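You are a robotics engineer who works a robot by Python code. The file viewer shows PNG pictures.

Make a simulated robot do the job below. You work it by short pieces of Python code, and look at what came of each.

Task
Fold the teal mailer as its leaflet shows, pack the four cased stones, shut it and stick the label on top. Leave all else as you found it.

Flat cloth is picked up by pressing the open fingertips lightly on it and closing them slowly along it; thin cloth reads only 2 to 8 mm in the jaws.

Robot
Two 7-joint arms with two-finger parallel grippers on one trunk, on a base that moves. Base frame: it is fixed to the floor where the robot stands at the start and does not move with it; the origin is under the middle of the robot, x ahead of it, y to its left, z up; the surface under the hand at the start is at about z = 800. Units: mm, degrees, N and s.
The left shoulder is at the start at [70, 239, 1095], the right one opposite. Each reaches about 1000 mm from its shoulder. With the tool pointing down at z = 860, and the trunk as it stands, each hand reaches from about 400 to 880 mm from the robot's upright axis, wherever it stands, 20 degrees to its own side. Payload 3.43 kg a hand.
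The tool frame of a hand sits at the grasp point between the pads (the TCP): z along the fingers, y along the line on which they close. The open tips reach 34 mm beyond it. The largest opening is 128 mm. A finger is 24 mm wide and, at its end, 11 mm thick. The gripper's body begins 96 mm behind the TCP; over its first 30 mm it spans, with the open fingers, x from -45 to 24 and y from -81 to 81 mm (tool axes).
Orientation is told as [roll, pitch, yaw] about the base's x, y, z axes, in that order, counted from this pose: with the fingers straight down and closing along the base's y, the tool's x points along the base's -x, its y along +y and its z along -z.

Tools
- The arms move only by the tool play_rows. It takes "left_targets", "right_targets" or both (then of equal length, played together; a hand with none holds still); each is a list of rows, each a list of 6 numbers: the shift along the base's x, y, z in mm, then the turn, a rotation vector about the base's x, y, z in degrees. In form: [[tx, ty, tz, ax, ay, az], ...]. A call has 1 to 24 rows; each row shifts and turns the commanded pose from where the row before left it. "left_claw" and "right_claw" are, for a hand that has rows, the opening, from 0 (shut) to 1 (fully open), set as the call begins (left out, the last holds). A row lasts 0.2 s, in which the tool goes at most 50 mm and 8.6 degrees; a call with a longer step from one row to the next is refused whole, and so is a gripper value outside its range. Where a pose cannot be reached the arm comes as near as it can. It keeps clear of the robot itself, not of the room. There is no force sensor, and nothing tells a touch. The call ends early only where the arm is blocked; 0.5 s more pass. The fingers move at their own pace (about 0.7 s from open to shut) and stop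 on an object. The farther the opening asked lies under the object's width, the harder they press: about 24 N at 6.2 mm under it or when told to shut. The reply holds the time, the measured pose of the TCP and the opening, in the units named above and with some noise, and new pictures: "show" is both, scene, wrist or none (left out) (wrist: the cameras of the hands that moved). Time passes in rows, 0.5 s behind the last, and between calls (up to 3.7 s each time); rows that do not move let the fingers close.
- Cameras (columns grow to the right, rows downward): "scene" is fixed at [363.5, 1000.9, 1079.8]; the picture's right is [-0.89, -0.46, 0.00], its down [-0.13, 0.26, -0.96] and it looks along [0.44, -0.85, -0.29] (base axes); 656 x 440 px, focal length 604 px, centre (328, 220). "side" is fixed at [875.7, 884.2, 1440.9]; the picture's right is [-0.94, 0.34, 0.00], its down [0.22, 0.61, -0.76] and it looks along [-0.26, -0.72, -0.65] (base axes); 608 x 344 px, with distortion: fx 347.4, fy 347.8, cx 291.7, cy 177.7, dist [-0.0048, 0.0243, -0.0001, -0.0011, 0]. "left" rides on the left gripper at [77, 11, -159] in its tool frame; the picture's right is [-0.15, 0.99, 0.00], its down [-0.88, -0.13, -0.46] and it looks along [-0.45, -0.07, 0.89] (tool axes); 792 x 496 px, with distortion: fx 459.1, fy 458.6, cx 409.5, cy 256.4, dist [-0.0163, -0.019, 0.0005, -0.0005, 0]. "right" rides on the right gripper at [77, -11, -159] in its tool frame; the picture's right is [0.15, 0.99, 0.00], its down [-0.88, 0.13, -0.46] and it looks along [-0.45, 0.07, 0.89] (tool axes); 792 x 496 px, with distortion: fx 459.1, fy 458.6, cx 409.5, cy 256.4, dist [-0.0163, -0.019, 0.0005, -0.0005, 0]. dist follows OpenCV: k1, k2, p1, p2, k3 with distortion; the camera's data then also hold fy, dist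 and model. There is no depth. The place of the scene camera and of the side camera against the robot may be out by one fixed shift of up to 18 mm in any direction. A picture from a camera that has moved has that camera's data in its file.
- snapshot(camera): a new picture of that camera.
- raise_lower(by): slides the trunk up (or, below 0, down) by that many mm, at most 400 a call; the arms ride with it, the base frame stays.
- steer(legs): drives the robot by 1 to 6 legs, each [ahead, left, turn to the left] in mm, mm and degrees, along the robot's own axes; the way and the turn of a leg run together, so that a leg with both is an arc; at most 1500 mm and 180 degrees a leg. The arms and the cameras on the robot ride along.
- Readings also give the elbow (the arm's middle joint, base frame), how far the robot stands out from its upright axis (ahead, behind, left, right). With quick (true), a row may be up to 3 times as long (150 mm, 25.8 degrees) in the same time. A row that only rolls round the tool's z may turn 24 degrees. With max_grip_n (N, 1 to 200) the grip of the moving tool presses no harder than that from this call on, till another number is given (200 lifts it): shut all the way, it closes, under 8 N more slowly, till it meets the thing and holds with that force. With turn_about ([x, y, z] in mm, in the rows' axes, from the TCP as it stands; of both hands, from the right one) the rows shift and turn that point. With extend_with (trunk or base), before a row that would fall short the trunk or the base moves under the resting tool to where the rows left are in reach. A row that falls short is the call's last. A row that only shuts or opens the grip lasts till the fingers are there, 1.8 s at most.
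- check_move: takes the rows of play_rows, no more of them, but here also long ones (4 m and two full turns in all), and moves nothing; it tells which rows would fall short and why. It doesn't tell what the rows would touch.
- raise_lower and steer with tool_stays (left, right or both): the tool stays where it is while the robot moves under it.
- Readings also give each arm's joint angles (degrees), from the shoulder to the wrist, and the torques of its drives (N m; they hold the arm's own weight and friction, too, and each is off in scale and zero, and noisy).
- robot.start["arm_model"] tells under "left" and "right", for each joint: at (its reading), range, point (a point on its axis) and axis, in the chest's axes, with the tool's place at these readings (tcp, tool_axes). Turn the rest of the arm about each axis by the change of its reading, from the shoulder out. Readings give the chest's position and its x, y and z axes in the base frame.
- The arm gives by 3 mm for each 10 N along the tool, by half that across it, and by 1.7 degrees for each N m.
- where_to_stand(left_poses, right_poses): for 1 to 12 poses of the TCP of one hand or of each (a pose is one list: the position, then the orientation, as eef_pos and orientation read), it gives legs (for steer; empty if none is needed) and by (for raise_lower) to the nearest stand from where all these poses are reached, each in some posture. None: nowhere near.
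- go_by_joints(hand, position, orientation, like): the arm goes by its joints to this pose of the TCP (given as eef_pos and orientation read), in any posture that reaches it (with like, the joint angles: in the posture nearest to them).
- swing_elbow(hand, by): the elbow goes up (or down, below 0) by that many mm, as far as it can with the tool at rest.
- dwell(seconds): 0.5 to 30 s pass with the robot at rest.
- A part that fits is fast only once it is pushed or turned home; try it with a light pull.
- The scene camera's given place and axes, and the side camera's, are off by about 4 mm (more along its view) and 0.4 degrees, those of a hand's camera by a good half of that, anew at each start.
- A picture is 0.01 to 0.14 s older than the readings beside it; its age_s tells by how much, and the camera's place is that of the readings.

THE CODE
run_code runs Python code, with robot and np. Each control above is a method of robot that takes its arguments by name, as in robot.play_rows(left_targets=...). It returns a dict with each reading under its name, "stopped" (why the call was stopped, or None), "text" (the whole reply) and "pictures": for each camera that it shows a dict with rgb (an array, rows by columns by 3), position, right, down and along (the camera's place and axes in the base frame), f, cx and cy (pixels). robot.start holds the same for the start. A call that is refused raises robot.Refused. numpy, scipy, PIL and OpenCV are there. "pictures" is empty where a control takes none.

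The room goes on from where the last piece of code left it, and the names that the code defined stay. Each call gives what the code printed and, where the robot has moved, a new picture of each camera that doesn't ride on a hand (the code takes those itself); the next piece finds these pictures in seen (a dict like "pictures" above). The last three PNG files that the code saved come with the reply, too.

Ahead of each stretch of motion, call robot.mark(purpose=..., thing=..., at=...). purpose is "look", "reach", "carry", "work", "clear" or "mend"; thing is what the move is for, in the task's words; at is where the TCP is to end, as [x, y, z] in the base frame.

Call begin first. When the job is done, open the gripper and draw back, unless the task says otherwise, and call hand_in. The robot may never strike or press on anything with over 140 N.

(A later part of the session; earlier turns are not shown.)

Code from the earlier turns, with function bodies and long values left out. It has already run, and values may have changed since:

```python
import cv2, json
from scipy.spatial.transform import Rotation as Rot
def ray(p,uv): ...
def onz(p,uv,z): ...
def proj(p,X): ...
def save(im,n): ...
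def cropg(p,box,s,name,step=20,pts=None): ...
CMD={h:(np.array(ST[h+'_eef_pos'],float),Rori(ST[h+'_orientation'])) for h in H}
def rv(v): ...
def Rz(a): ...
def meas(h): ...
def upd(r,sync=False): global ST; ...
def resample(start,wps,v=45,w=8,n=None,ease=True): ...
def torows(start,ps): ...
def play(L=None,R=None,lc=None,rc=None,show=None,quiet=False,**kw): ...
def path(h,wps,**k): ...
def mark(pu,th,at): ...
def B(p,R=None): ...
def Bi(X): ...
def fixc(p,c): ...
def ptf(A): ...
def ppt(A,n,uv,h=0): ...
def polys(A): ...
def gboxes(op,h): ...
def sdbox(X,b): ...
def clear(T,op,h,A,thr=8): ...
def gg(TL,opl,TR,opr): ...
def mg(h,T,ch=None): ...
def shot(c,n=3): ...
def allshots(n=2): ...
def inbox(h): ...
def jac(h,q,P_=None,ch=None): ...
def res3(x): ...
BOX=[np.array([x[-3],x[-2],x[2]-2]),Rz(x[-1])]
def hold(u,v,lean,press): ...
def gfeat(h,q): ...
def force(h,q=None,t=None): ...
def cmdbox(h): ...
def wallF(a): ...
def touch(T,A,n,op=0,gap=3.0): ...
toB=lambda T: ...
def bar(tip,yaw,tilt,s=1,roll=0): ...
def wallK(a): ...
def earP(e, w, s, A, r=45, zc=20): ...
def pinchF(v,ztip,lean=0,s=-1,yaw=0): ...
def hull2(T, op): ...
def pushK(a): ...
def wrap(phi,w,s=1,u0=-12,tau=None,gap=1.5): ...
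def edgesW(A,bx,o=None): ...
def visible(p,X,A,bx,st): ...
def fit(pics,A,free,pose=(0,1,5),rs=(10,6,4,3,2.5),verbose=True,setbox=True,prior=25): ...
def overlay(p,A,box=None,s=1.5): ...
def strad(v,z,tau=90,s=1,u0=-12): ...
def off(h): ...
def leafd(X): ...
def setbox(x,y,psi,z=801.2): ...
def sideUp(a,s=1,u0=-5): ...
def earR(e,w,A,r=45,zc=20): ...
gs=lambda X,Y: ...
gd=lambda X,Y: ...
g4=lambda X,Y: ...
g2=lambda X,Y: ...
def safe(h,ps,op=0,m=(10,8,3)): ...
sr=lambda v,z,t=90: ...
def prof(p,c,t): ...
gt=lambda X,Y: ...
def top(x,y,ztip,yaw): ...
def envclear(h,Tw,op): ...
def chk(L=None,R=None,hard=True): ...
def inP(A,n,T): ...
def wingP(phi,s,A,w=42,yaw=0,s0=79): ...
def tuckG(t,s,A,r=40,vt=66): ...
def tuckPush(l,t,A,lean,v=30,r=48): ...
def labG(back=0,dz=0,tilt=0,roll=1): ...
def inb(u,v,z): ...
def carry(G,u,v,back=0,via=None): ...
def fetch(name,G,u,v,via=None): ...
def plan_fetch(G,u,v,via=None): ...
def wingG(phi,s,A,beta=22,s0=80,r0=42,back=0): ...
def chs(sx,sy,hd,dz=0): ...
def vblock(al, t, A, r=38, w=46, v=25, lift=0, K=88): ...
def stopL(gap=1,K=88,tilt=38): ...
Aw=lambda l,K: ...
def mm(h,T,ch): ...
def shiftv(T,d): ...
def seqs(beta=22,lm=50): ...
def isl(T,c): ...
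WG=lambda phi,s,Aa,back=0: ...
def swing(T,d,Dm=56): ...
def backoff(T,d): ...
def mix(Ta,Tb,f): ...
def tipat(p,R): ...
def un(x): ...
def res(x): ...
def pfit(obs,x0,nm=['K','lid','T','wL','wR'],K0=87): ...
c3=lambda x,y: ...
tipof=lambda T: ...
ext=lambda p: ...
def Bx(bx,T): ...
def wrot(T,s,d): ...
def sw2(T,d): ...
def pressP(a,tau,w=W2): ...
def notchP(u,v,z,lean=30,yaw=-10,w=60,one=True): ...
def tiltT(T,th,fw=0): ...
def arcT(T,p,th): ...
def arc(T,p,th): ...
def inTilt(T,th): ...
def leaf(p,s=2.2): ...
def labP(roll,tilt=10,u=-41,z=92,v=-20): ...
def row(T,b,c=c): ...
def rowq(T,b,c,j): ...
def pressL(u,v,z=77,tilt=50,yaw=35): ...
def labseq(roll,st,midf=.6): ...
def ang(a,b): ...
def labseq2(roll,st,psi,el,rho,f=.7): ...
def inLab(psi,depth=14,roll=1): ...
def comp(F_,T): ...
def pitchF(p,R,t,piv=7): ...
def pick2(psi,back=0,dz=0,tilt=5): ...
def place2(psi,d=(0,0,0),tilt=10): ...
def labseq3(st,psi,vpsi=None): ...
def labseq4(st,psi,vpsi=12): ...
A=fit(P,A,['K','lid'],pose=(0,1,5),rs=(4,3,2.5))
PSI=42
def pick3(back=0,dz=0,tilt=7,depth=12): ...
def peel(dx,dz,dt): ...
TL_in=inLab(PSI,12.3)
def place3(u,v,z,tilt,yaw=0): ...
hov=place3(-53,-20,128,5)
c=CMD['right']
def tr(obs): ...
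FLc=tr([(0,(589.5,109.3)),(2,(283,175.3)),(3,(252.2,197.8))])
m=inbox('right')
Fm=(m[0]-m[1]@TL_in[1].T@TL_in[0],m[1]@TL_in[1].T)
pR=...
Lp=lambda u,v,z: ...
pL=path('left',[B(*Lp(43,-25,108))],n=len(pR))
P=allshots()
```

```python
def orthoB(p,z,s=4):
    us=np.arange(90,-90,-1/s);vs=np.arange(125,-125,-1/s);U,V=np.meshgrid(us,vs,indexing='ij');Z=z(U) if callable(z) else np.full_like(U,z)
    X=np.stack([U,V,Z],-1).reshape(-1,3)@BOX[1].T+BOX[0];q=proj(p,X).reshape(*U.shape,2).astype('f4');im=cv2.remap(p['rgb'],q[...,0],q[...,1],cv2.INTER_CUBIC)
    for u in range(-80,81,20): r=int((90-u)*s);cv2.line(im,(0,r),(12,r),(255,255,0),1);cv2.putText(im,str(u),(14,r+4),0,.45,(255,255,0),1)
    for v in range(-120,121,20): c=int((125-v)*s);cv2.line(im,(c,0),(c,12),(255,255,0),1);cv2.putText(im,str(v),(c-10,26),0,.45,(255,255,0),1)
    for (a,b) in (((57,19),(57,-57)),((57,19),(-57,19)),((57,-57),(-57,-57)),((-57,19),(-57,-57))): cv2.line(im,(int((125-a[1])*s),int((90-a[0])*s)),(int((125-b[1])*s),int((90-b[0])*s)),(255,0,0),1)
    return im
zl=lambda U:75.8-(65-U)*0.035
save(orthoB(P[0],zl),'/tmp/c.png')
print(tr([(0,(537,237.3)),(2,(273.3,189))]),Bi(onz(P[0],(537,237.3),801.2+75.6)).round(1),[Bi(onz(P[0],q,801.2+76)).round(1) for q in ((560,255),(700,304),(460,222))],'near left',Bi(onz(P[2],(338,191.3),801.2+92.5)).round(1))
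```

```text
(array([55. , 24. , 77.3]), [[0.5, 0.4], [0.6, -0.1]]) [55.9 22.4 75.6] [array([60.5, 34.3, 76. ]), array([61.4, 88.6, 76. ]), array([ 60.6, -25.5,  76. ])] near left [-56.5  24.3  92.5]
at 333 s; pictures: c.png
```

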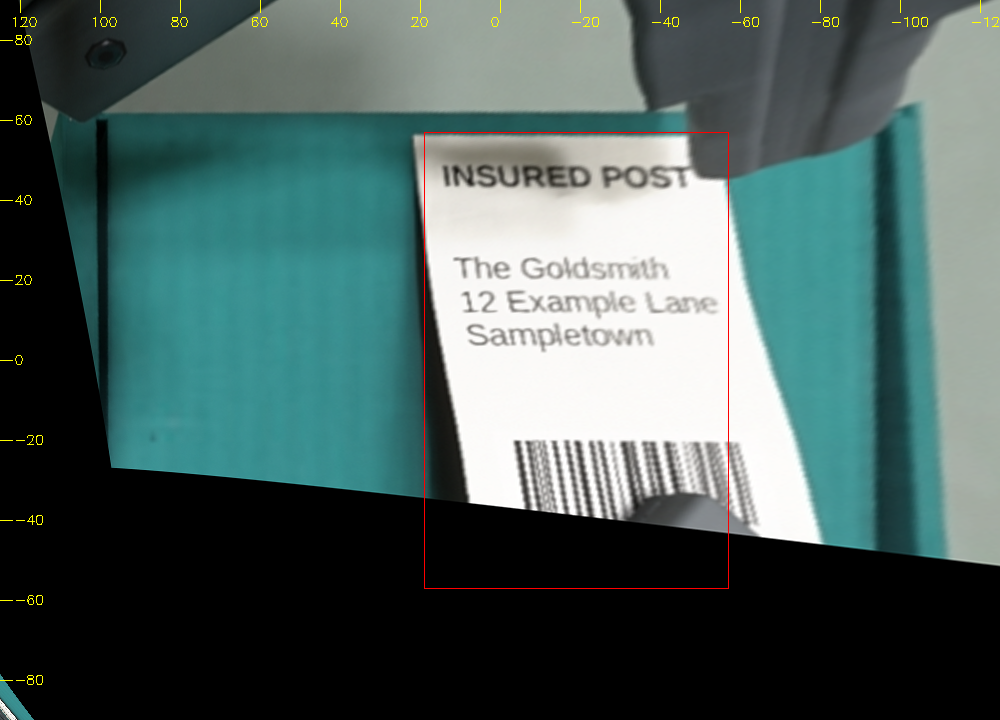

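```python
pR=[place3(-53.6,-14.3,92,8)]*6
pL=[B(*Lp(40,-25,z)) for z in (104,97,90,85,81.5,79.5)]
chk(L=pL,R=pR);mark('work','label',pL[-1][0]);play(L=pL,R=pR)
print(off('left'),force('left')[0],off('right'),force('right')[0])
P=allshots()
save(orthoB(P[0],lambda U:zl(U)-1.5),'/tmp/c.png');save(cropg(P[2],(230,100,470,250),4,None,step=10),'/tmp/a.png');save(cropg(P[1],(200,20,560,370),2.2,None),'/tmp/b.png')
```

```text
every row is in reach
left [752.2 330.3 904. ] [-52.   -0.2 -14.3] open 0.0 err [0.7 0.5 2.4] 0.2 q [64, 27, -93, 64, 134, -53, -3]
right [639.2 320.9 894.2] [ 84.2   5.3 -62.7] open 0.2 err [-0.9 -3.1 -0.8] 0.2 q [-10, 1, -25, 101, -142, 10, -126]
[0.6 0.7 2.4] [ 2.1 -2.1 -7.3] [-0.1 -3.2 -0.8] [ 3.4  2.1 -1.8]
at 335 s; pictures: scene, side, c.png, a.png, b.png
```

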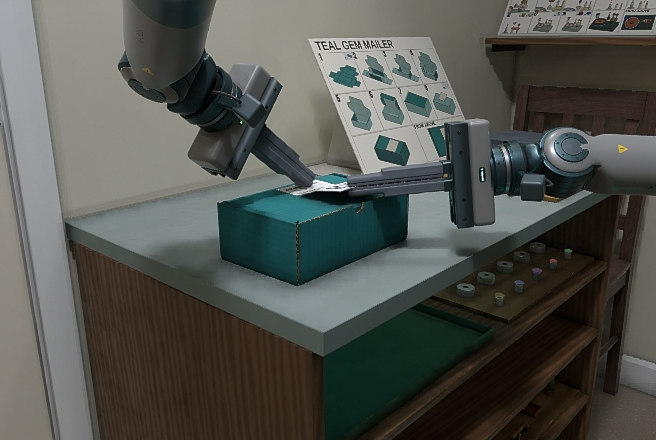

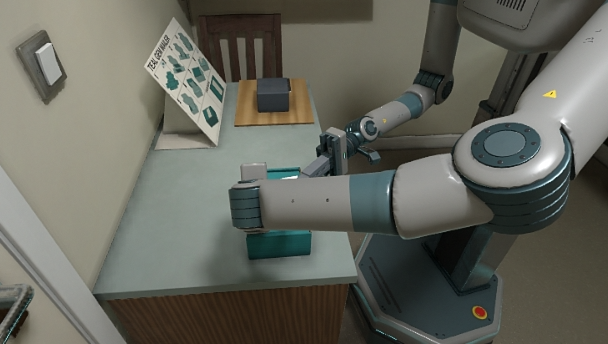

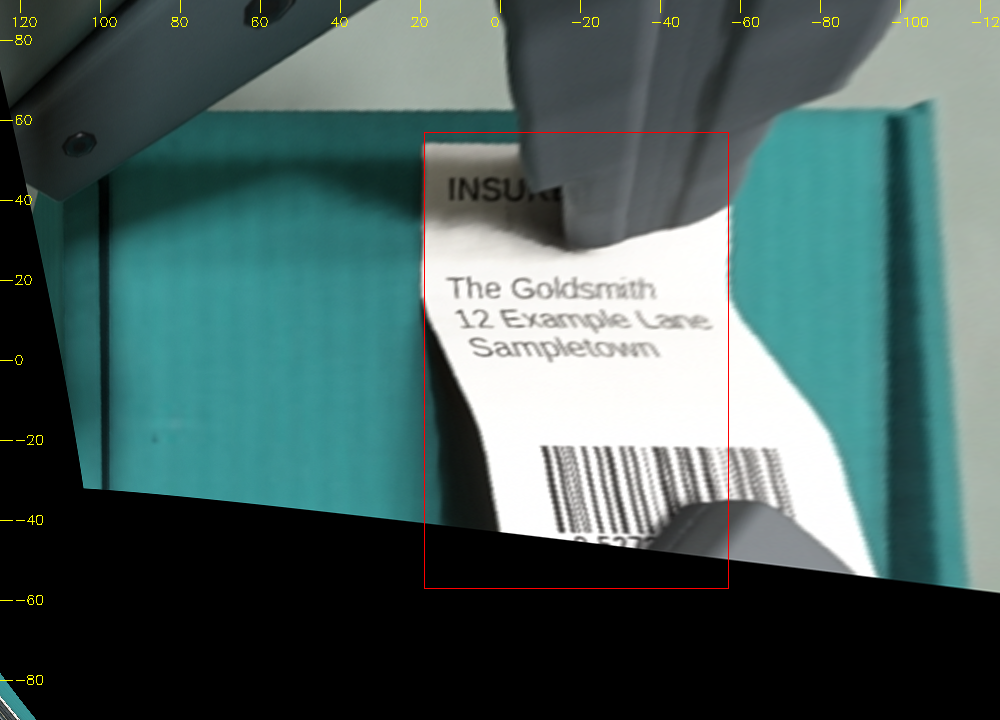

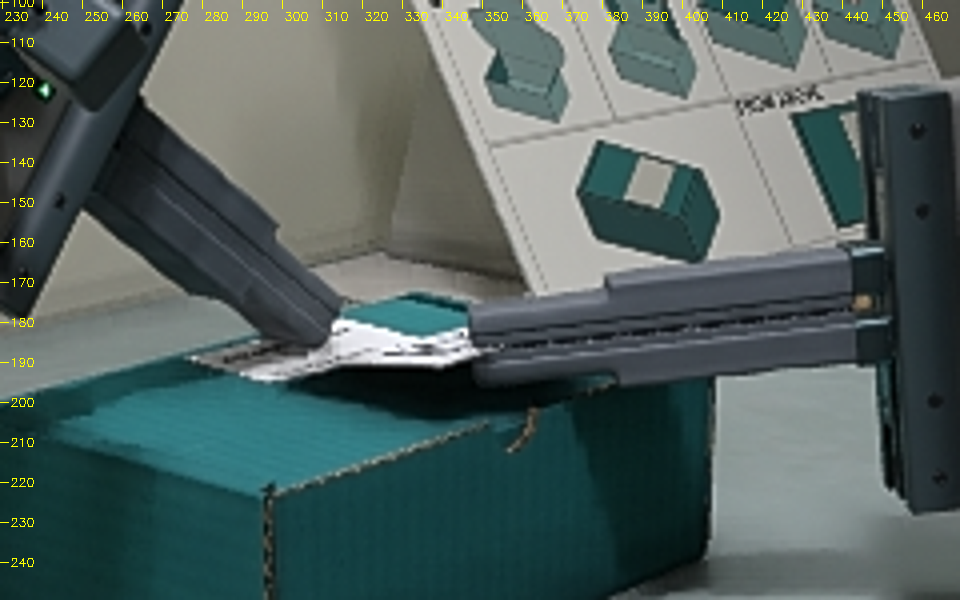

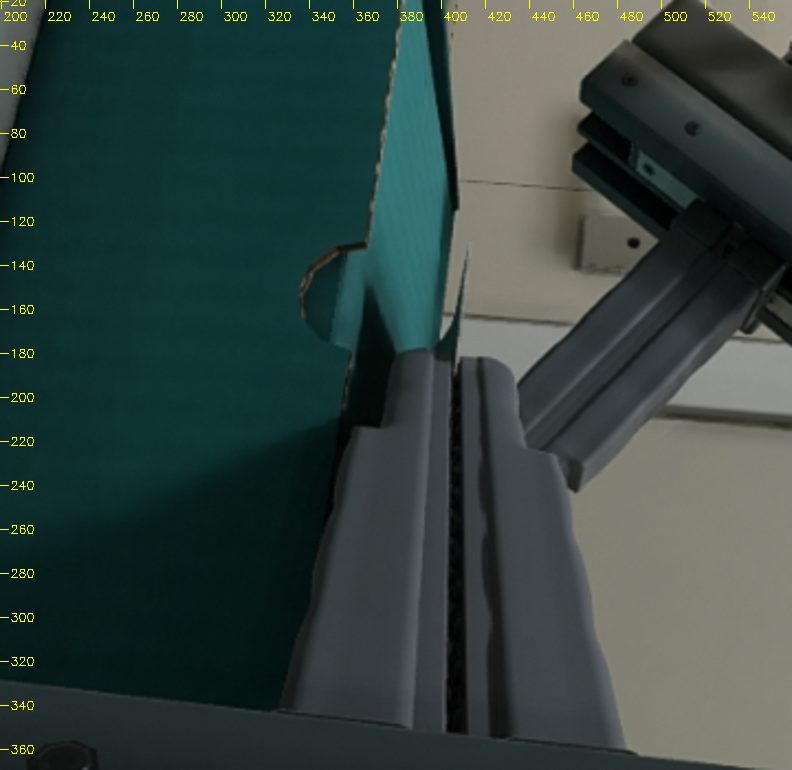

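```python
c=cmdbox('right')
pR=[B(*shiftv(c,d)) for d in ((0,0,1),(-6,-2,2),(-18,-6,3),(-36,-14,8),(-55,-36,22),(-72,-68,40),(-80,-85,50))]
print([k for k in (clear(toB(T),10,'right',A,4) for T in pR) if k]);safe('right',pR,10);chk(R=pR)
mark('clear','label',pR[-1][0]);play(R=pR,rc=10)
P=allshots()
save(orthoB(P[0],lambda U:zl(U)-1.5),'/tmp/c.png');save(cropg(P[2],(230,100,470,250),4,None,step=10),'/tmp/a.png');save(P[1]['rgb'],'/tmp/b.png')
```

```text
[{'f:F': 3.3, 'f:lid': 3.7}]
env right [343 279  23]
every row is in reach
left [752.5 330.2 903.9] [-52.1  -0.3 -14.3] open 0.0 err [1.  0.4 2.3] 0.3 q [64, 27, -93, 64, 134, -53, -3]
right [540.3 261.9 941.8] [ 83.9   5.4 -62.8] open 10.4 err [-1.2  0.3 -3.2] 0.2 q [-24, 7, -21, 121, -142, 15, -125]
at 337 s; pictures: scene, side, c.png, a.png, b.png
```

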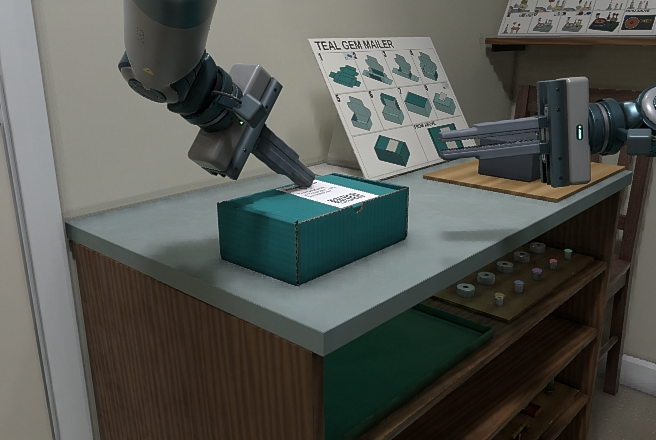

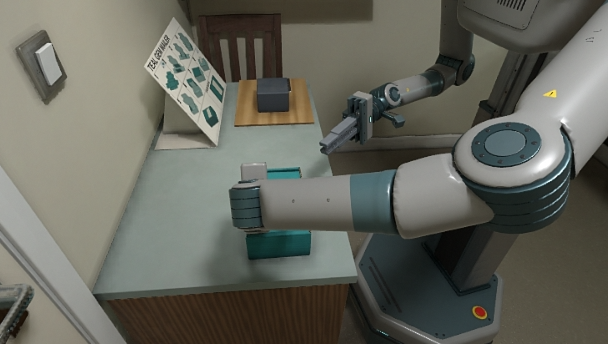

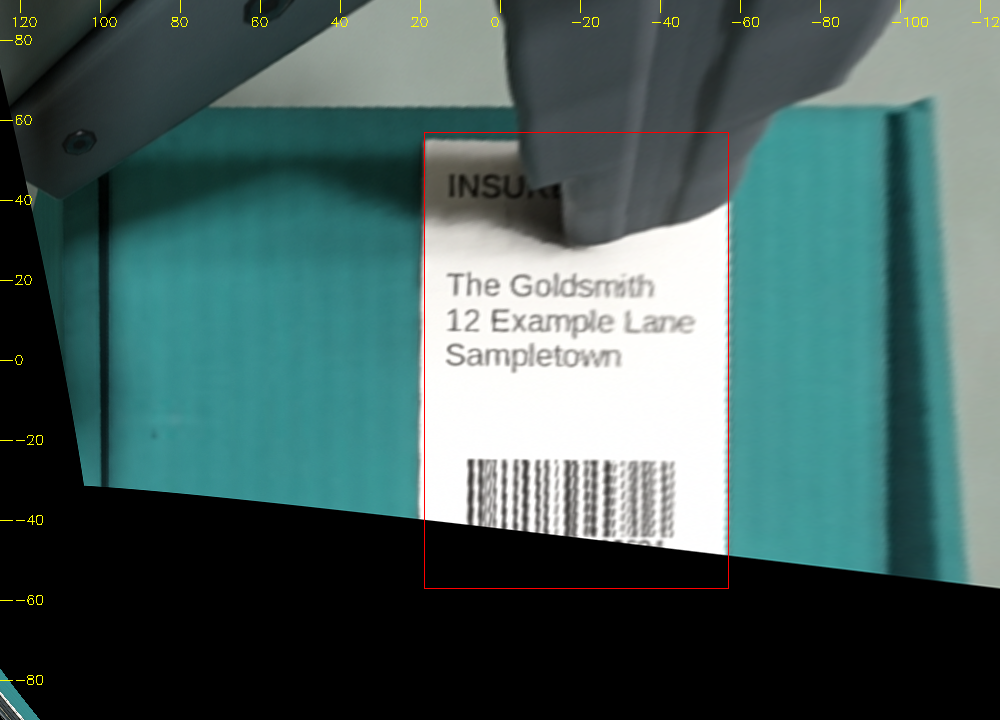

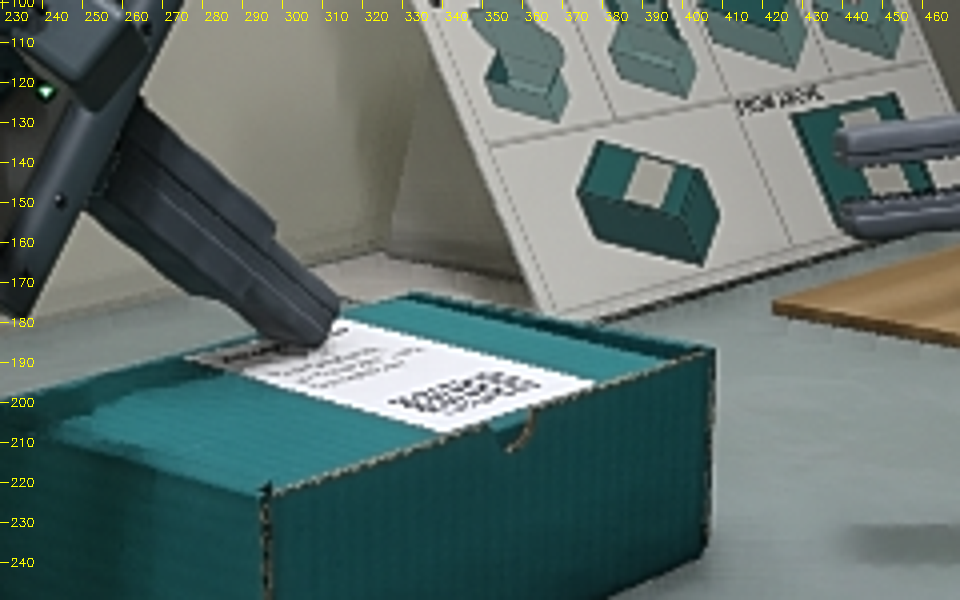

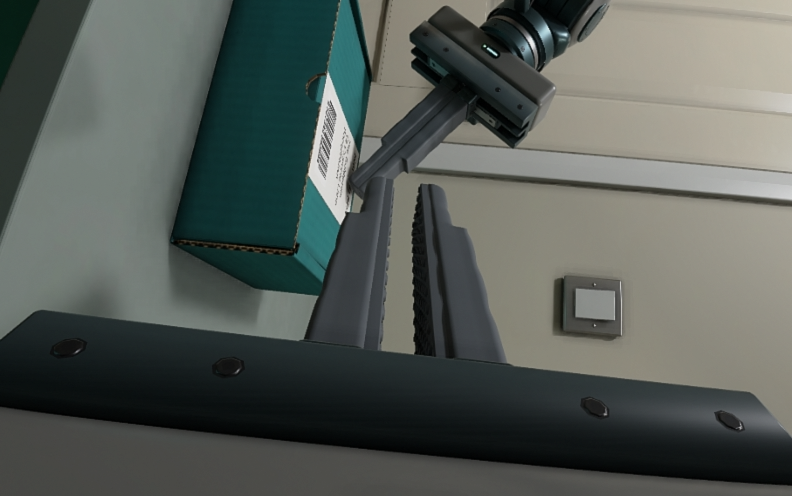

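```python
pL=[];up_=40
for u in (16,-8,-29,-46):
    zp=78-(40-u)*0.035
    pL+=[Lp(up_-1,-25,91),Lp(u+3,-25,92),Lp(u,-25,85),Lp(u,-25,zp),Lp(u,-25,zp),Lp(u,-25,zp)];up_=u
print([k for k in (clear(T,0,'left',A,5) for T in pL) if set(k)-{'f:lid'}]);pL=[B(*T) for T in pL]
print(min(gg(T,0,meas('right'),10) for T in pL));chk(L=pL)
mark('work','label',pL[-1][0]);play(L=pL)
print(off('left'),force('left')[0])
P=allshots()
save(orthoB(P[0],lambda U:zl(U)-1.5),'/tmp/c.png');save(cropg(P[2],(200,100,440,300),4,None,step=10),'/tmp/a.png')
```

```text
[]
95
every row is in reach
left [668.1 352.2 901.3] [-52.1  -0.3 -14.3] open 0.0 err [-0.1  1.   4.2] 0.3 q [62, 37, -97, 84, 129, -42, 4]
right [540.3 260.6 943.9] [ 84.1   5.3 -62.9] open 10.4 err [-1.2 -1.  -1.1] 0.2 q [-24, 7, -21, 120, -142, 14, -125]
[-0.3  1.   4.2] [-0.7 -1.6 -7.1]
at 342 s; pictures: scene, side, c.png, a.png
```

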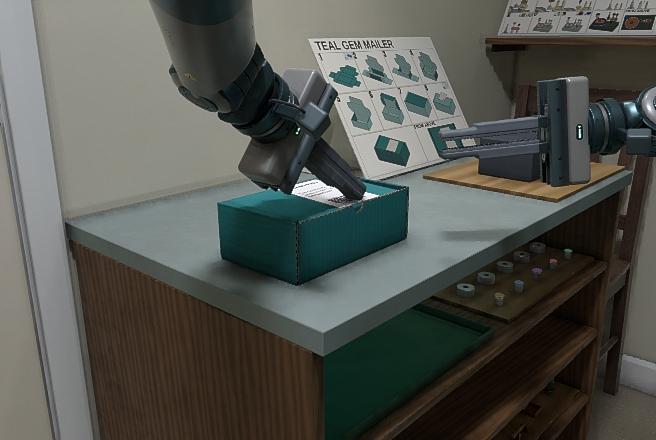

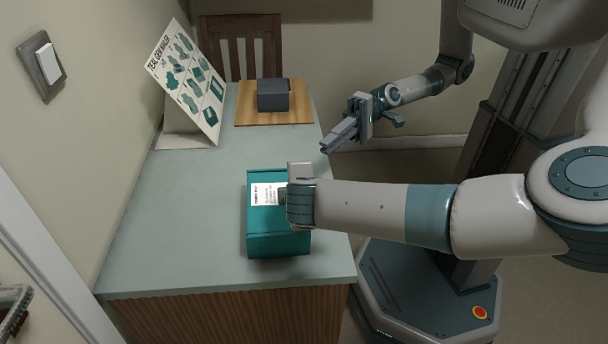

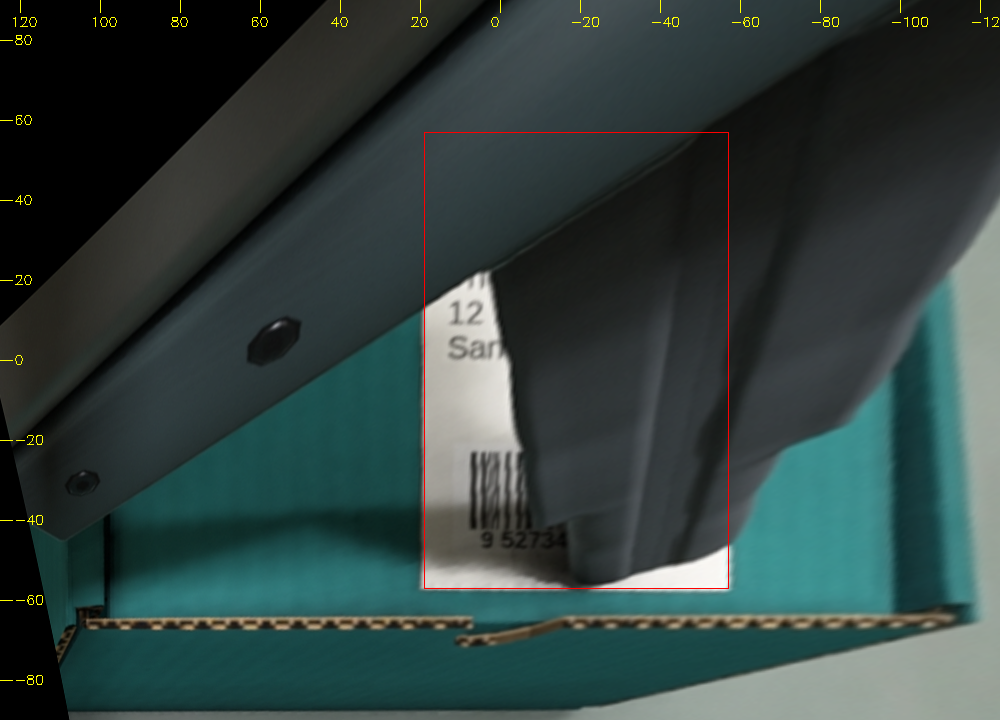

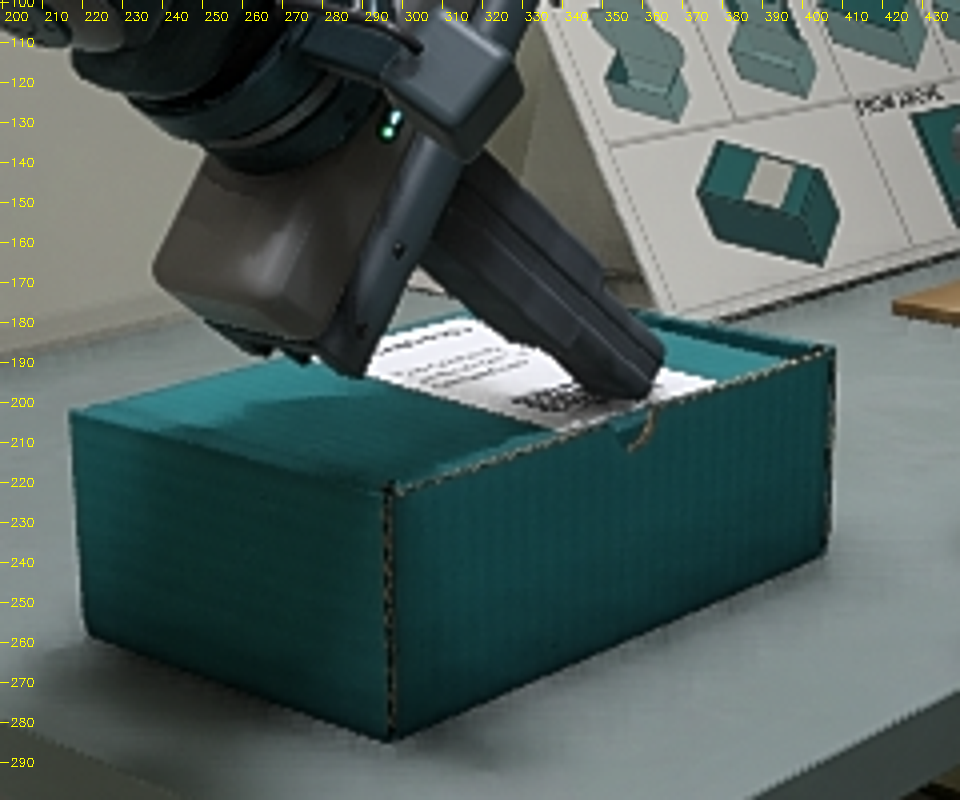

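```python
def Lq(u,z,r=-2.8):
    T=Lp(u,-25,z);p=np.array([u,-18,z-8.7]);Q=rv(np.array([0,r,0.]));return (p+Q@(T[0]-p),Q@T[1])
T=Lq(-42,76);print([(T[0]+T[1]@np.array([x,y,34])).round(1).tolist() for x in(-12,12) for y in (11,)])
zp=lambda u:76.8-(40-u)*0.035
pL=[Lq(-45,85,-1.5),Lq(-42,80),Lq(-42,zp(-42)),Lq(-42,zp(-42))];up_=-42
for u in (-19,4,26,45):
    pL+=[Lq(up_+1,90),Lq(u-3,92),Lq(u,83),Lq(u,zp(u)),Lq(u,zp(u))];up_=u
print([k for k in (clear(T,0,'left',A,4) for T in pL) if set(k)-{'f:lid'}]);pL=[B(*T) for T in pL];chk(L=pL)
mark('work','label',pL[-1][0]);play(L=pL)
print(off('left'),force('left')[0])
```

```text
[[-30.0, -18.2, 67.9], [-54.0, -18.2, 66.7]]
[]
every row is in reach
left [755.5 327.9 904.6] [-52.3  -3.  -14.4] open 0.0 err [ 0.6 -1.   5.5] 0.4 q [63, 27, -92, 64, 133, -51, -5]
right [540.2 260.5 943.1] [ 84.1   5.3 -62.9] open 10.4 err [-1.3 -1.1 -1.9] 0.2 q [-24, 8, -21, 120, -142, 14, -125]
[ 0.8 -0.8  5.5] [  0.6  -0.5 -10.2]
at 347 s; pictures: scene, side
```

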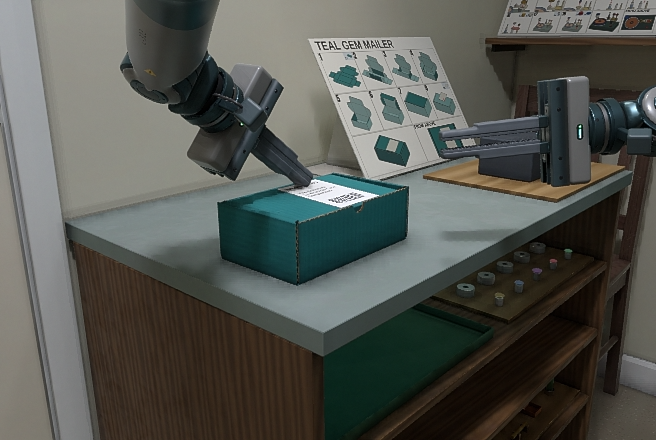

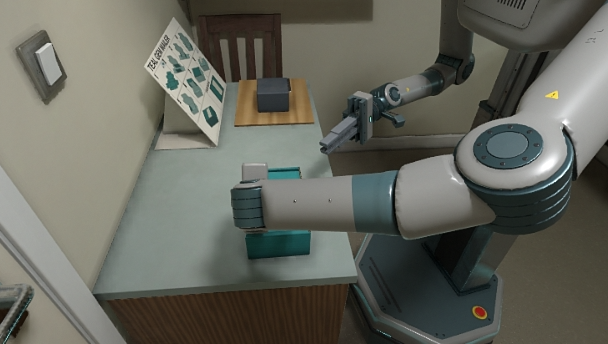

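```python
c=cmdbox('left');p1=[B(*shiftv(c,d)) for d in ((0,0,14),(-2,8,42))]
p2=resample(p1[-1],[B(*shiftv(c,(-45,85,150)))],v=42)
cr=CMD['right'];pr=resample(cr,[(cr[0]+[-25,-45,25],cr[1])],n=len(p2))
print([k for k in (clear(toB(T),70,'left',A,8) for T in p2) if k]);safe('right',pr,70);chk(L=p1+p2,R=[cr]*2+pr)
mark('clear','label',p2[-1][0]);play(L=p1,quiet=True);play(L=p2,R=pr,lc=70,rc=70)
P=allshots()
save(P[0]['rgb'],'/tmp/c.png');save(cropg(P[2],(200,140,440,300),4,None),'/tmp/a.png');save(orthoB(P[0],lambda U:zl(U)-1.5),'/tmp/b.png')
```

```text
[]
env right [361 254  76]
every row is in reach
left [ 732.9  421.1 1049.4] [-52.1  -2.9 -14.3] open 69.8 err [ 0.4 -1.3  0.3] 0.2 q [75, 45, -94, 86, 134, -54, 6]
right [515.7 213.2 968.4] [ 83.8   5.4 -62.8] open 70.4 err [-0.8 -3.4 -1.6] 0.3 q [-28, 13, -17, 128, -140, 17, -122]
at 349 s; pictures: scene, side, c.png, a.png, b.png
```

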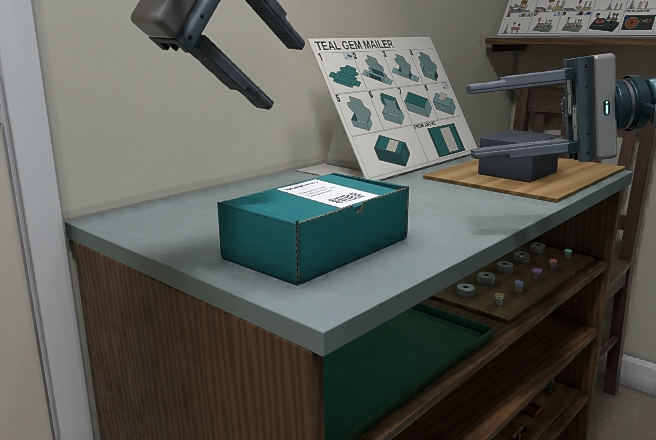

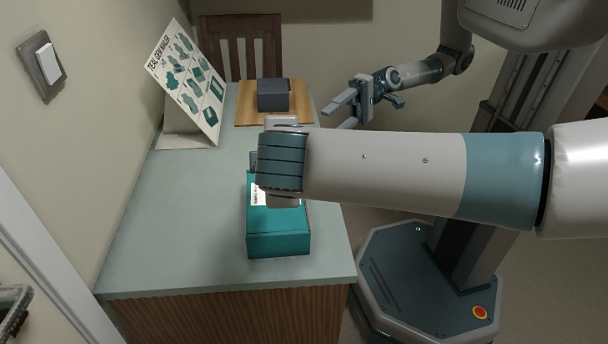

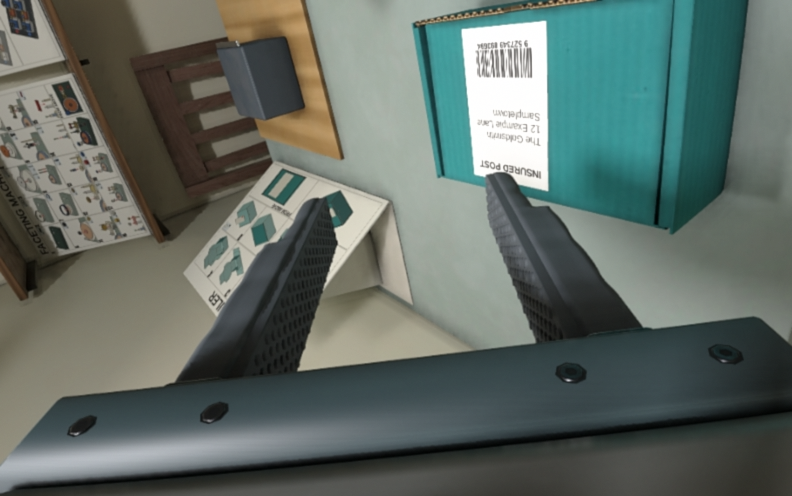

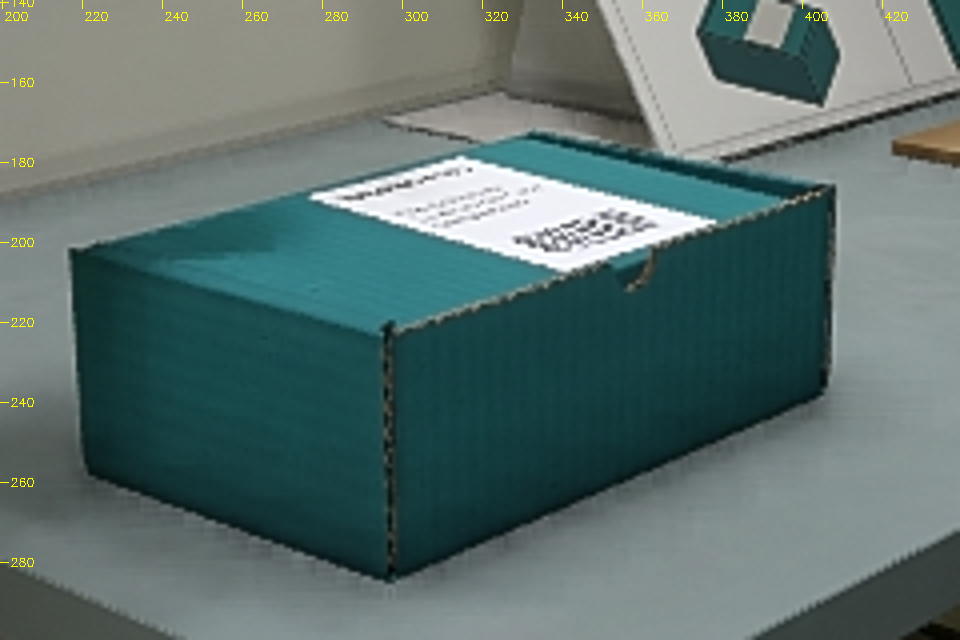

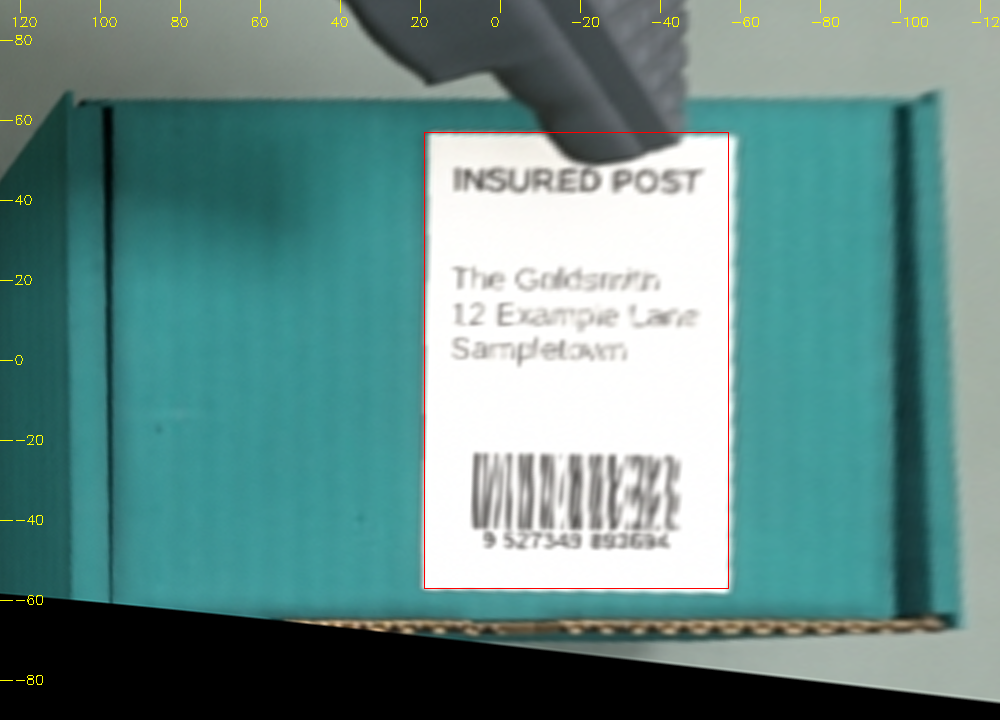

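```python
P_prev=P;upd(robot.dwell(seconds=6));P=allshots()
d=np.abs(cv2.GaussianBlur(P[2]['rgb'].astype('f4'),(0,0),1)-cv2.GaussianBlur(P_prev[2]['rgb'].astype('f4'),(0,0),1)).mean(-1)[165:290,210:415];print(d.max(),d.mean())
save(cropg(P[2],(200,140,440,300),4,None),'/tmp/a.png');save(P[1]['rgb'],'/tmp/b.png')
```

```text
2.9698474 0.28059313
at 355 s; pictures: scene, side, a.png, b.png
```

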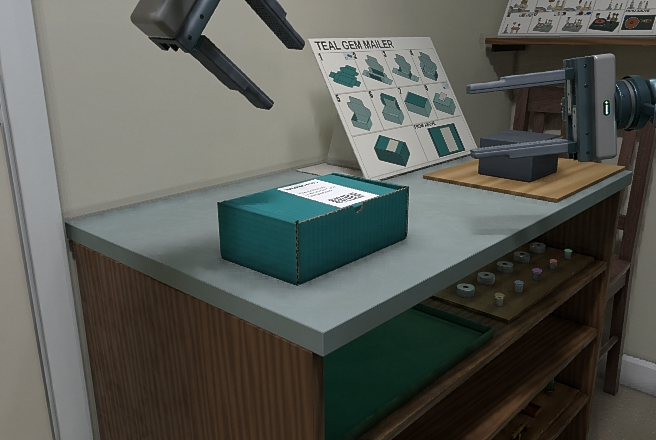

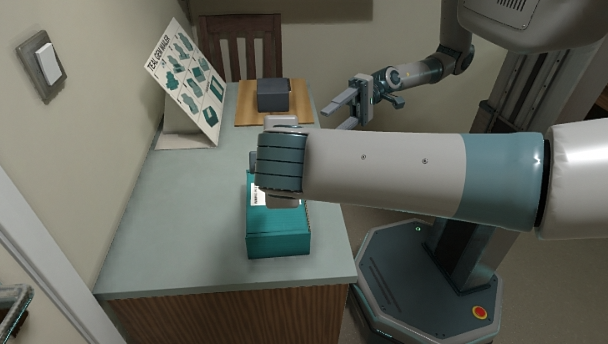

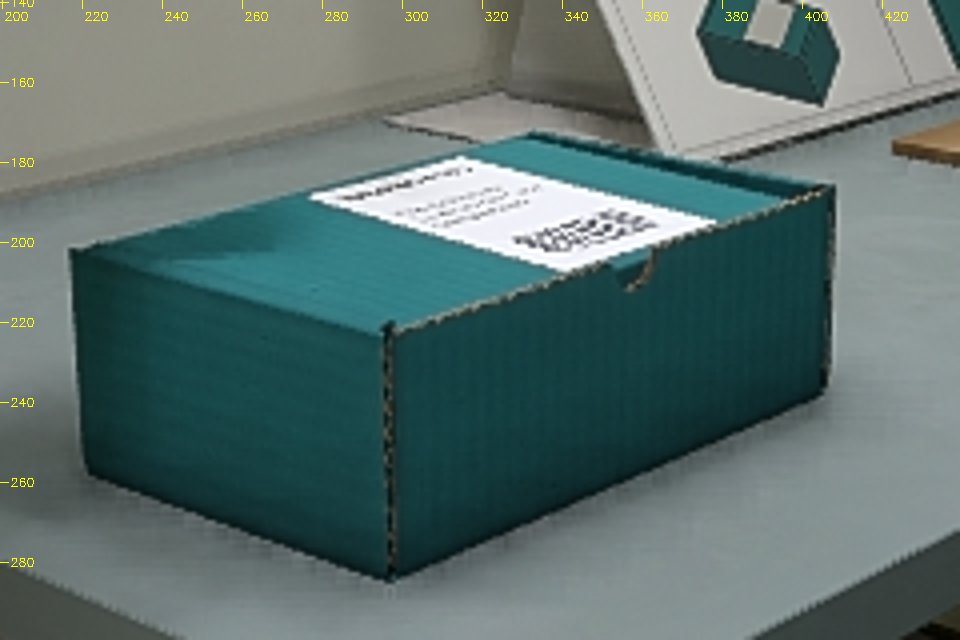

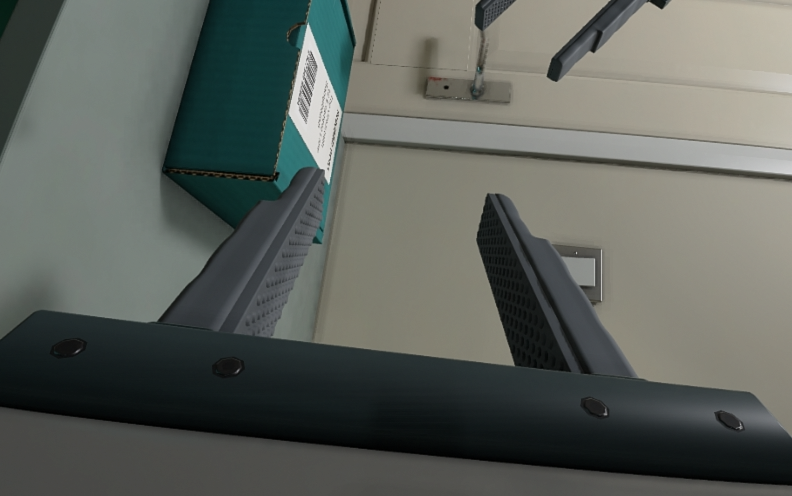

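Request:
hand_in()

```text
Handed in.
```

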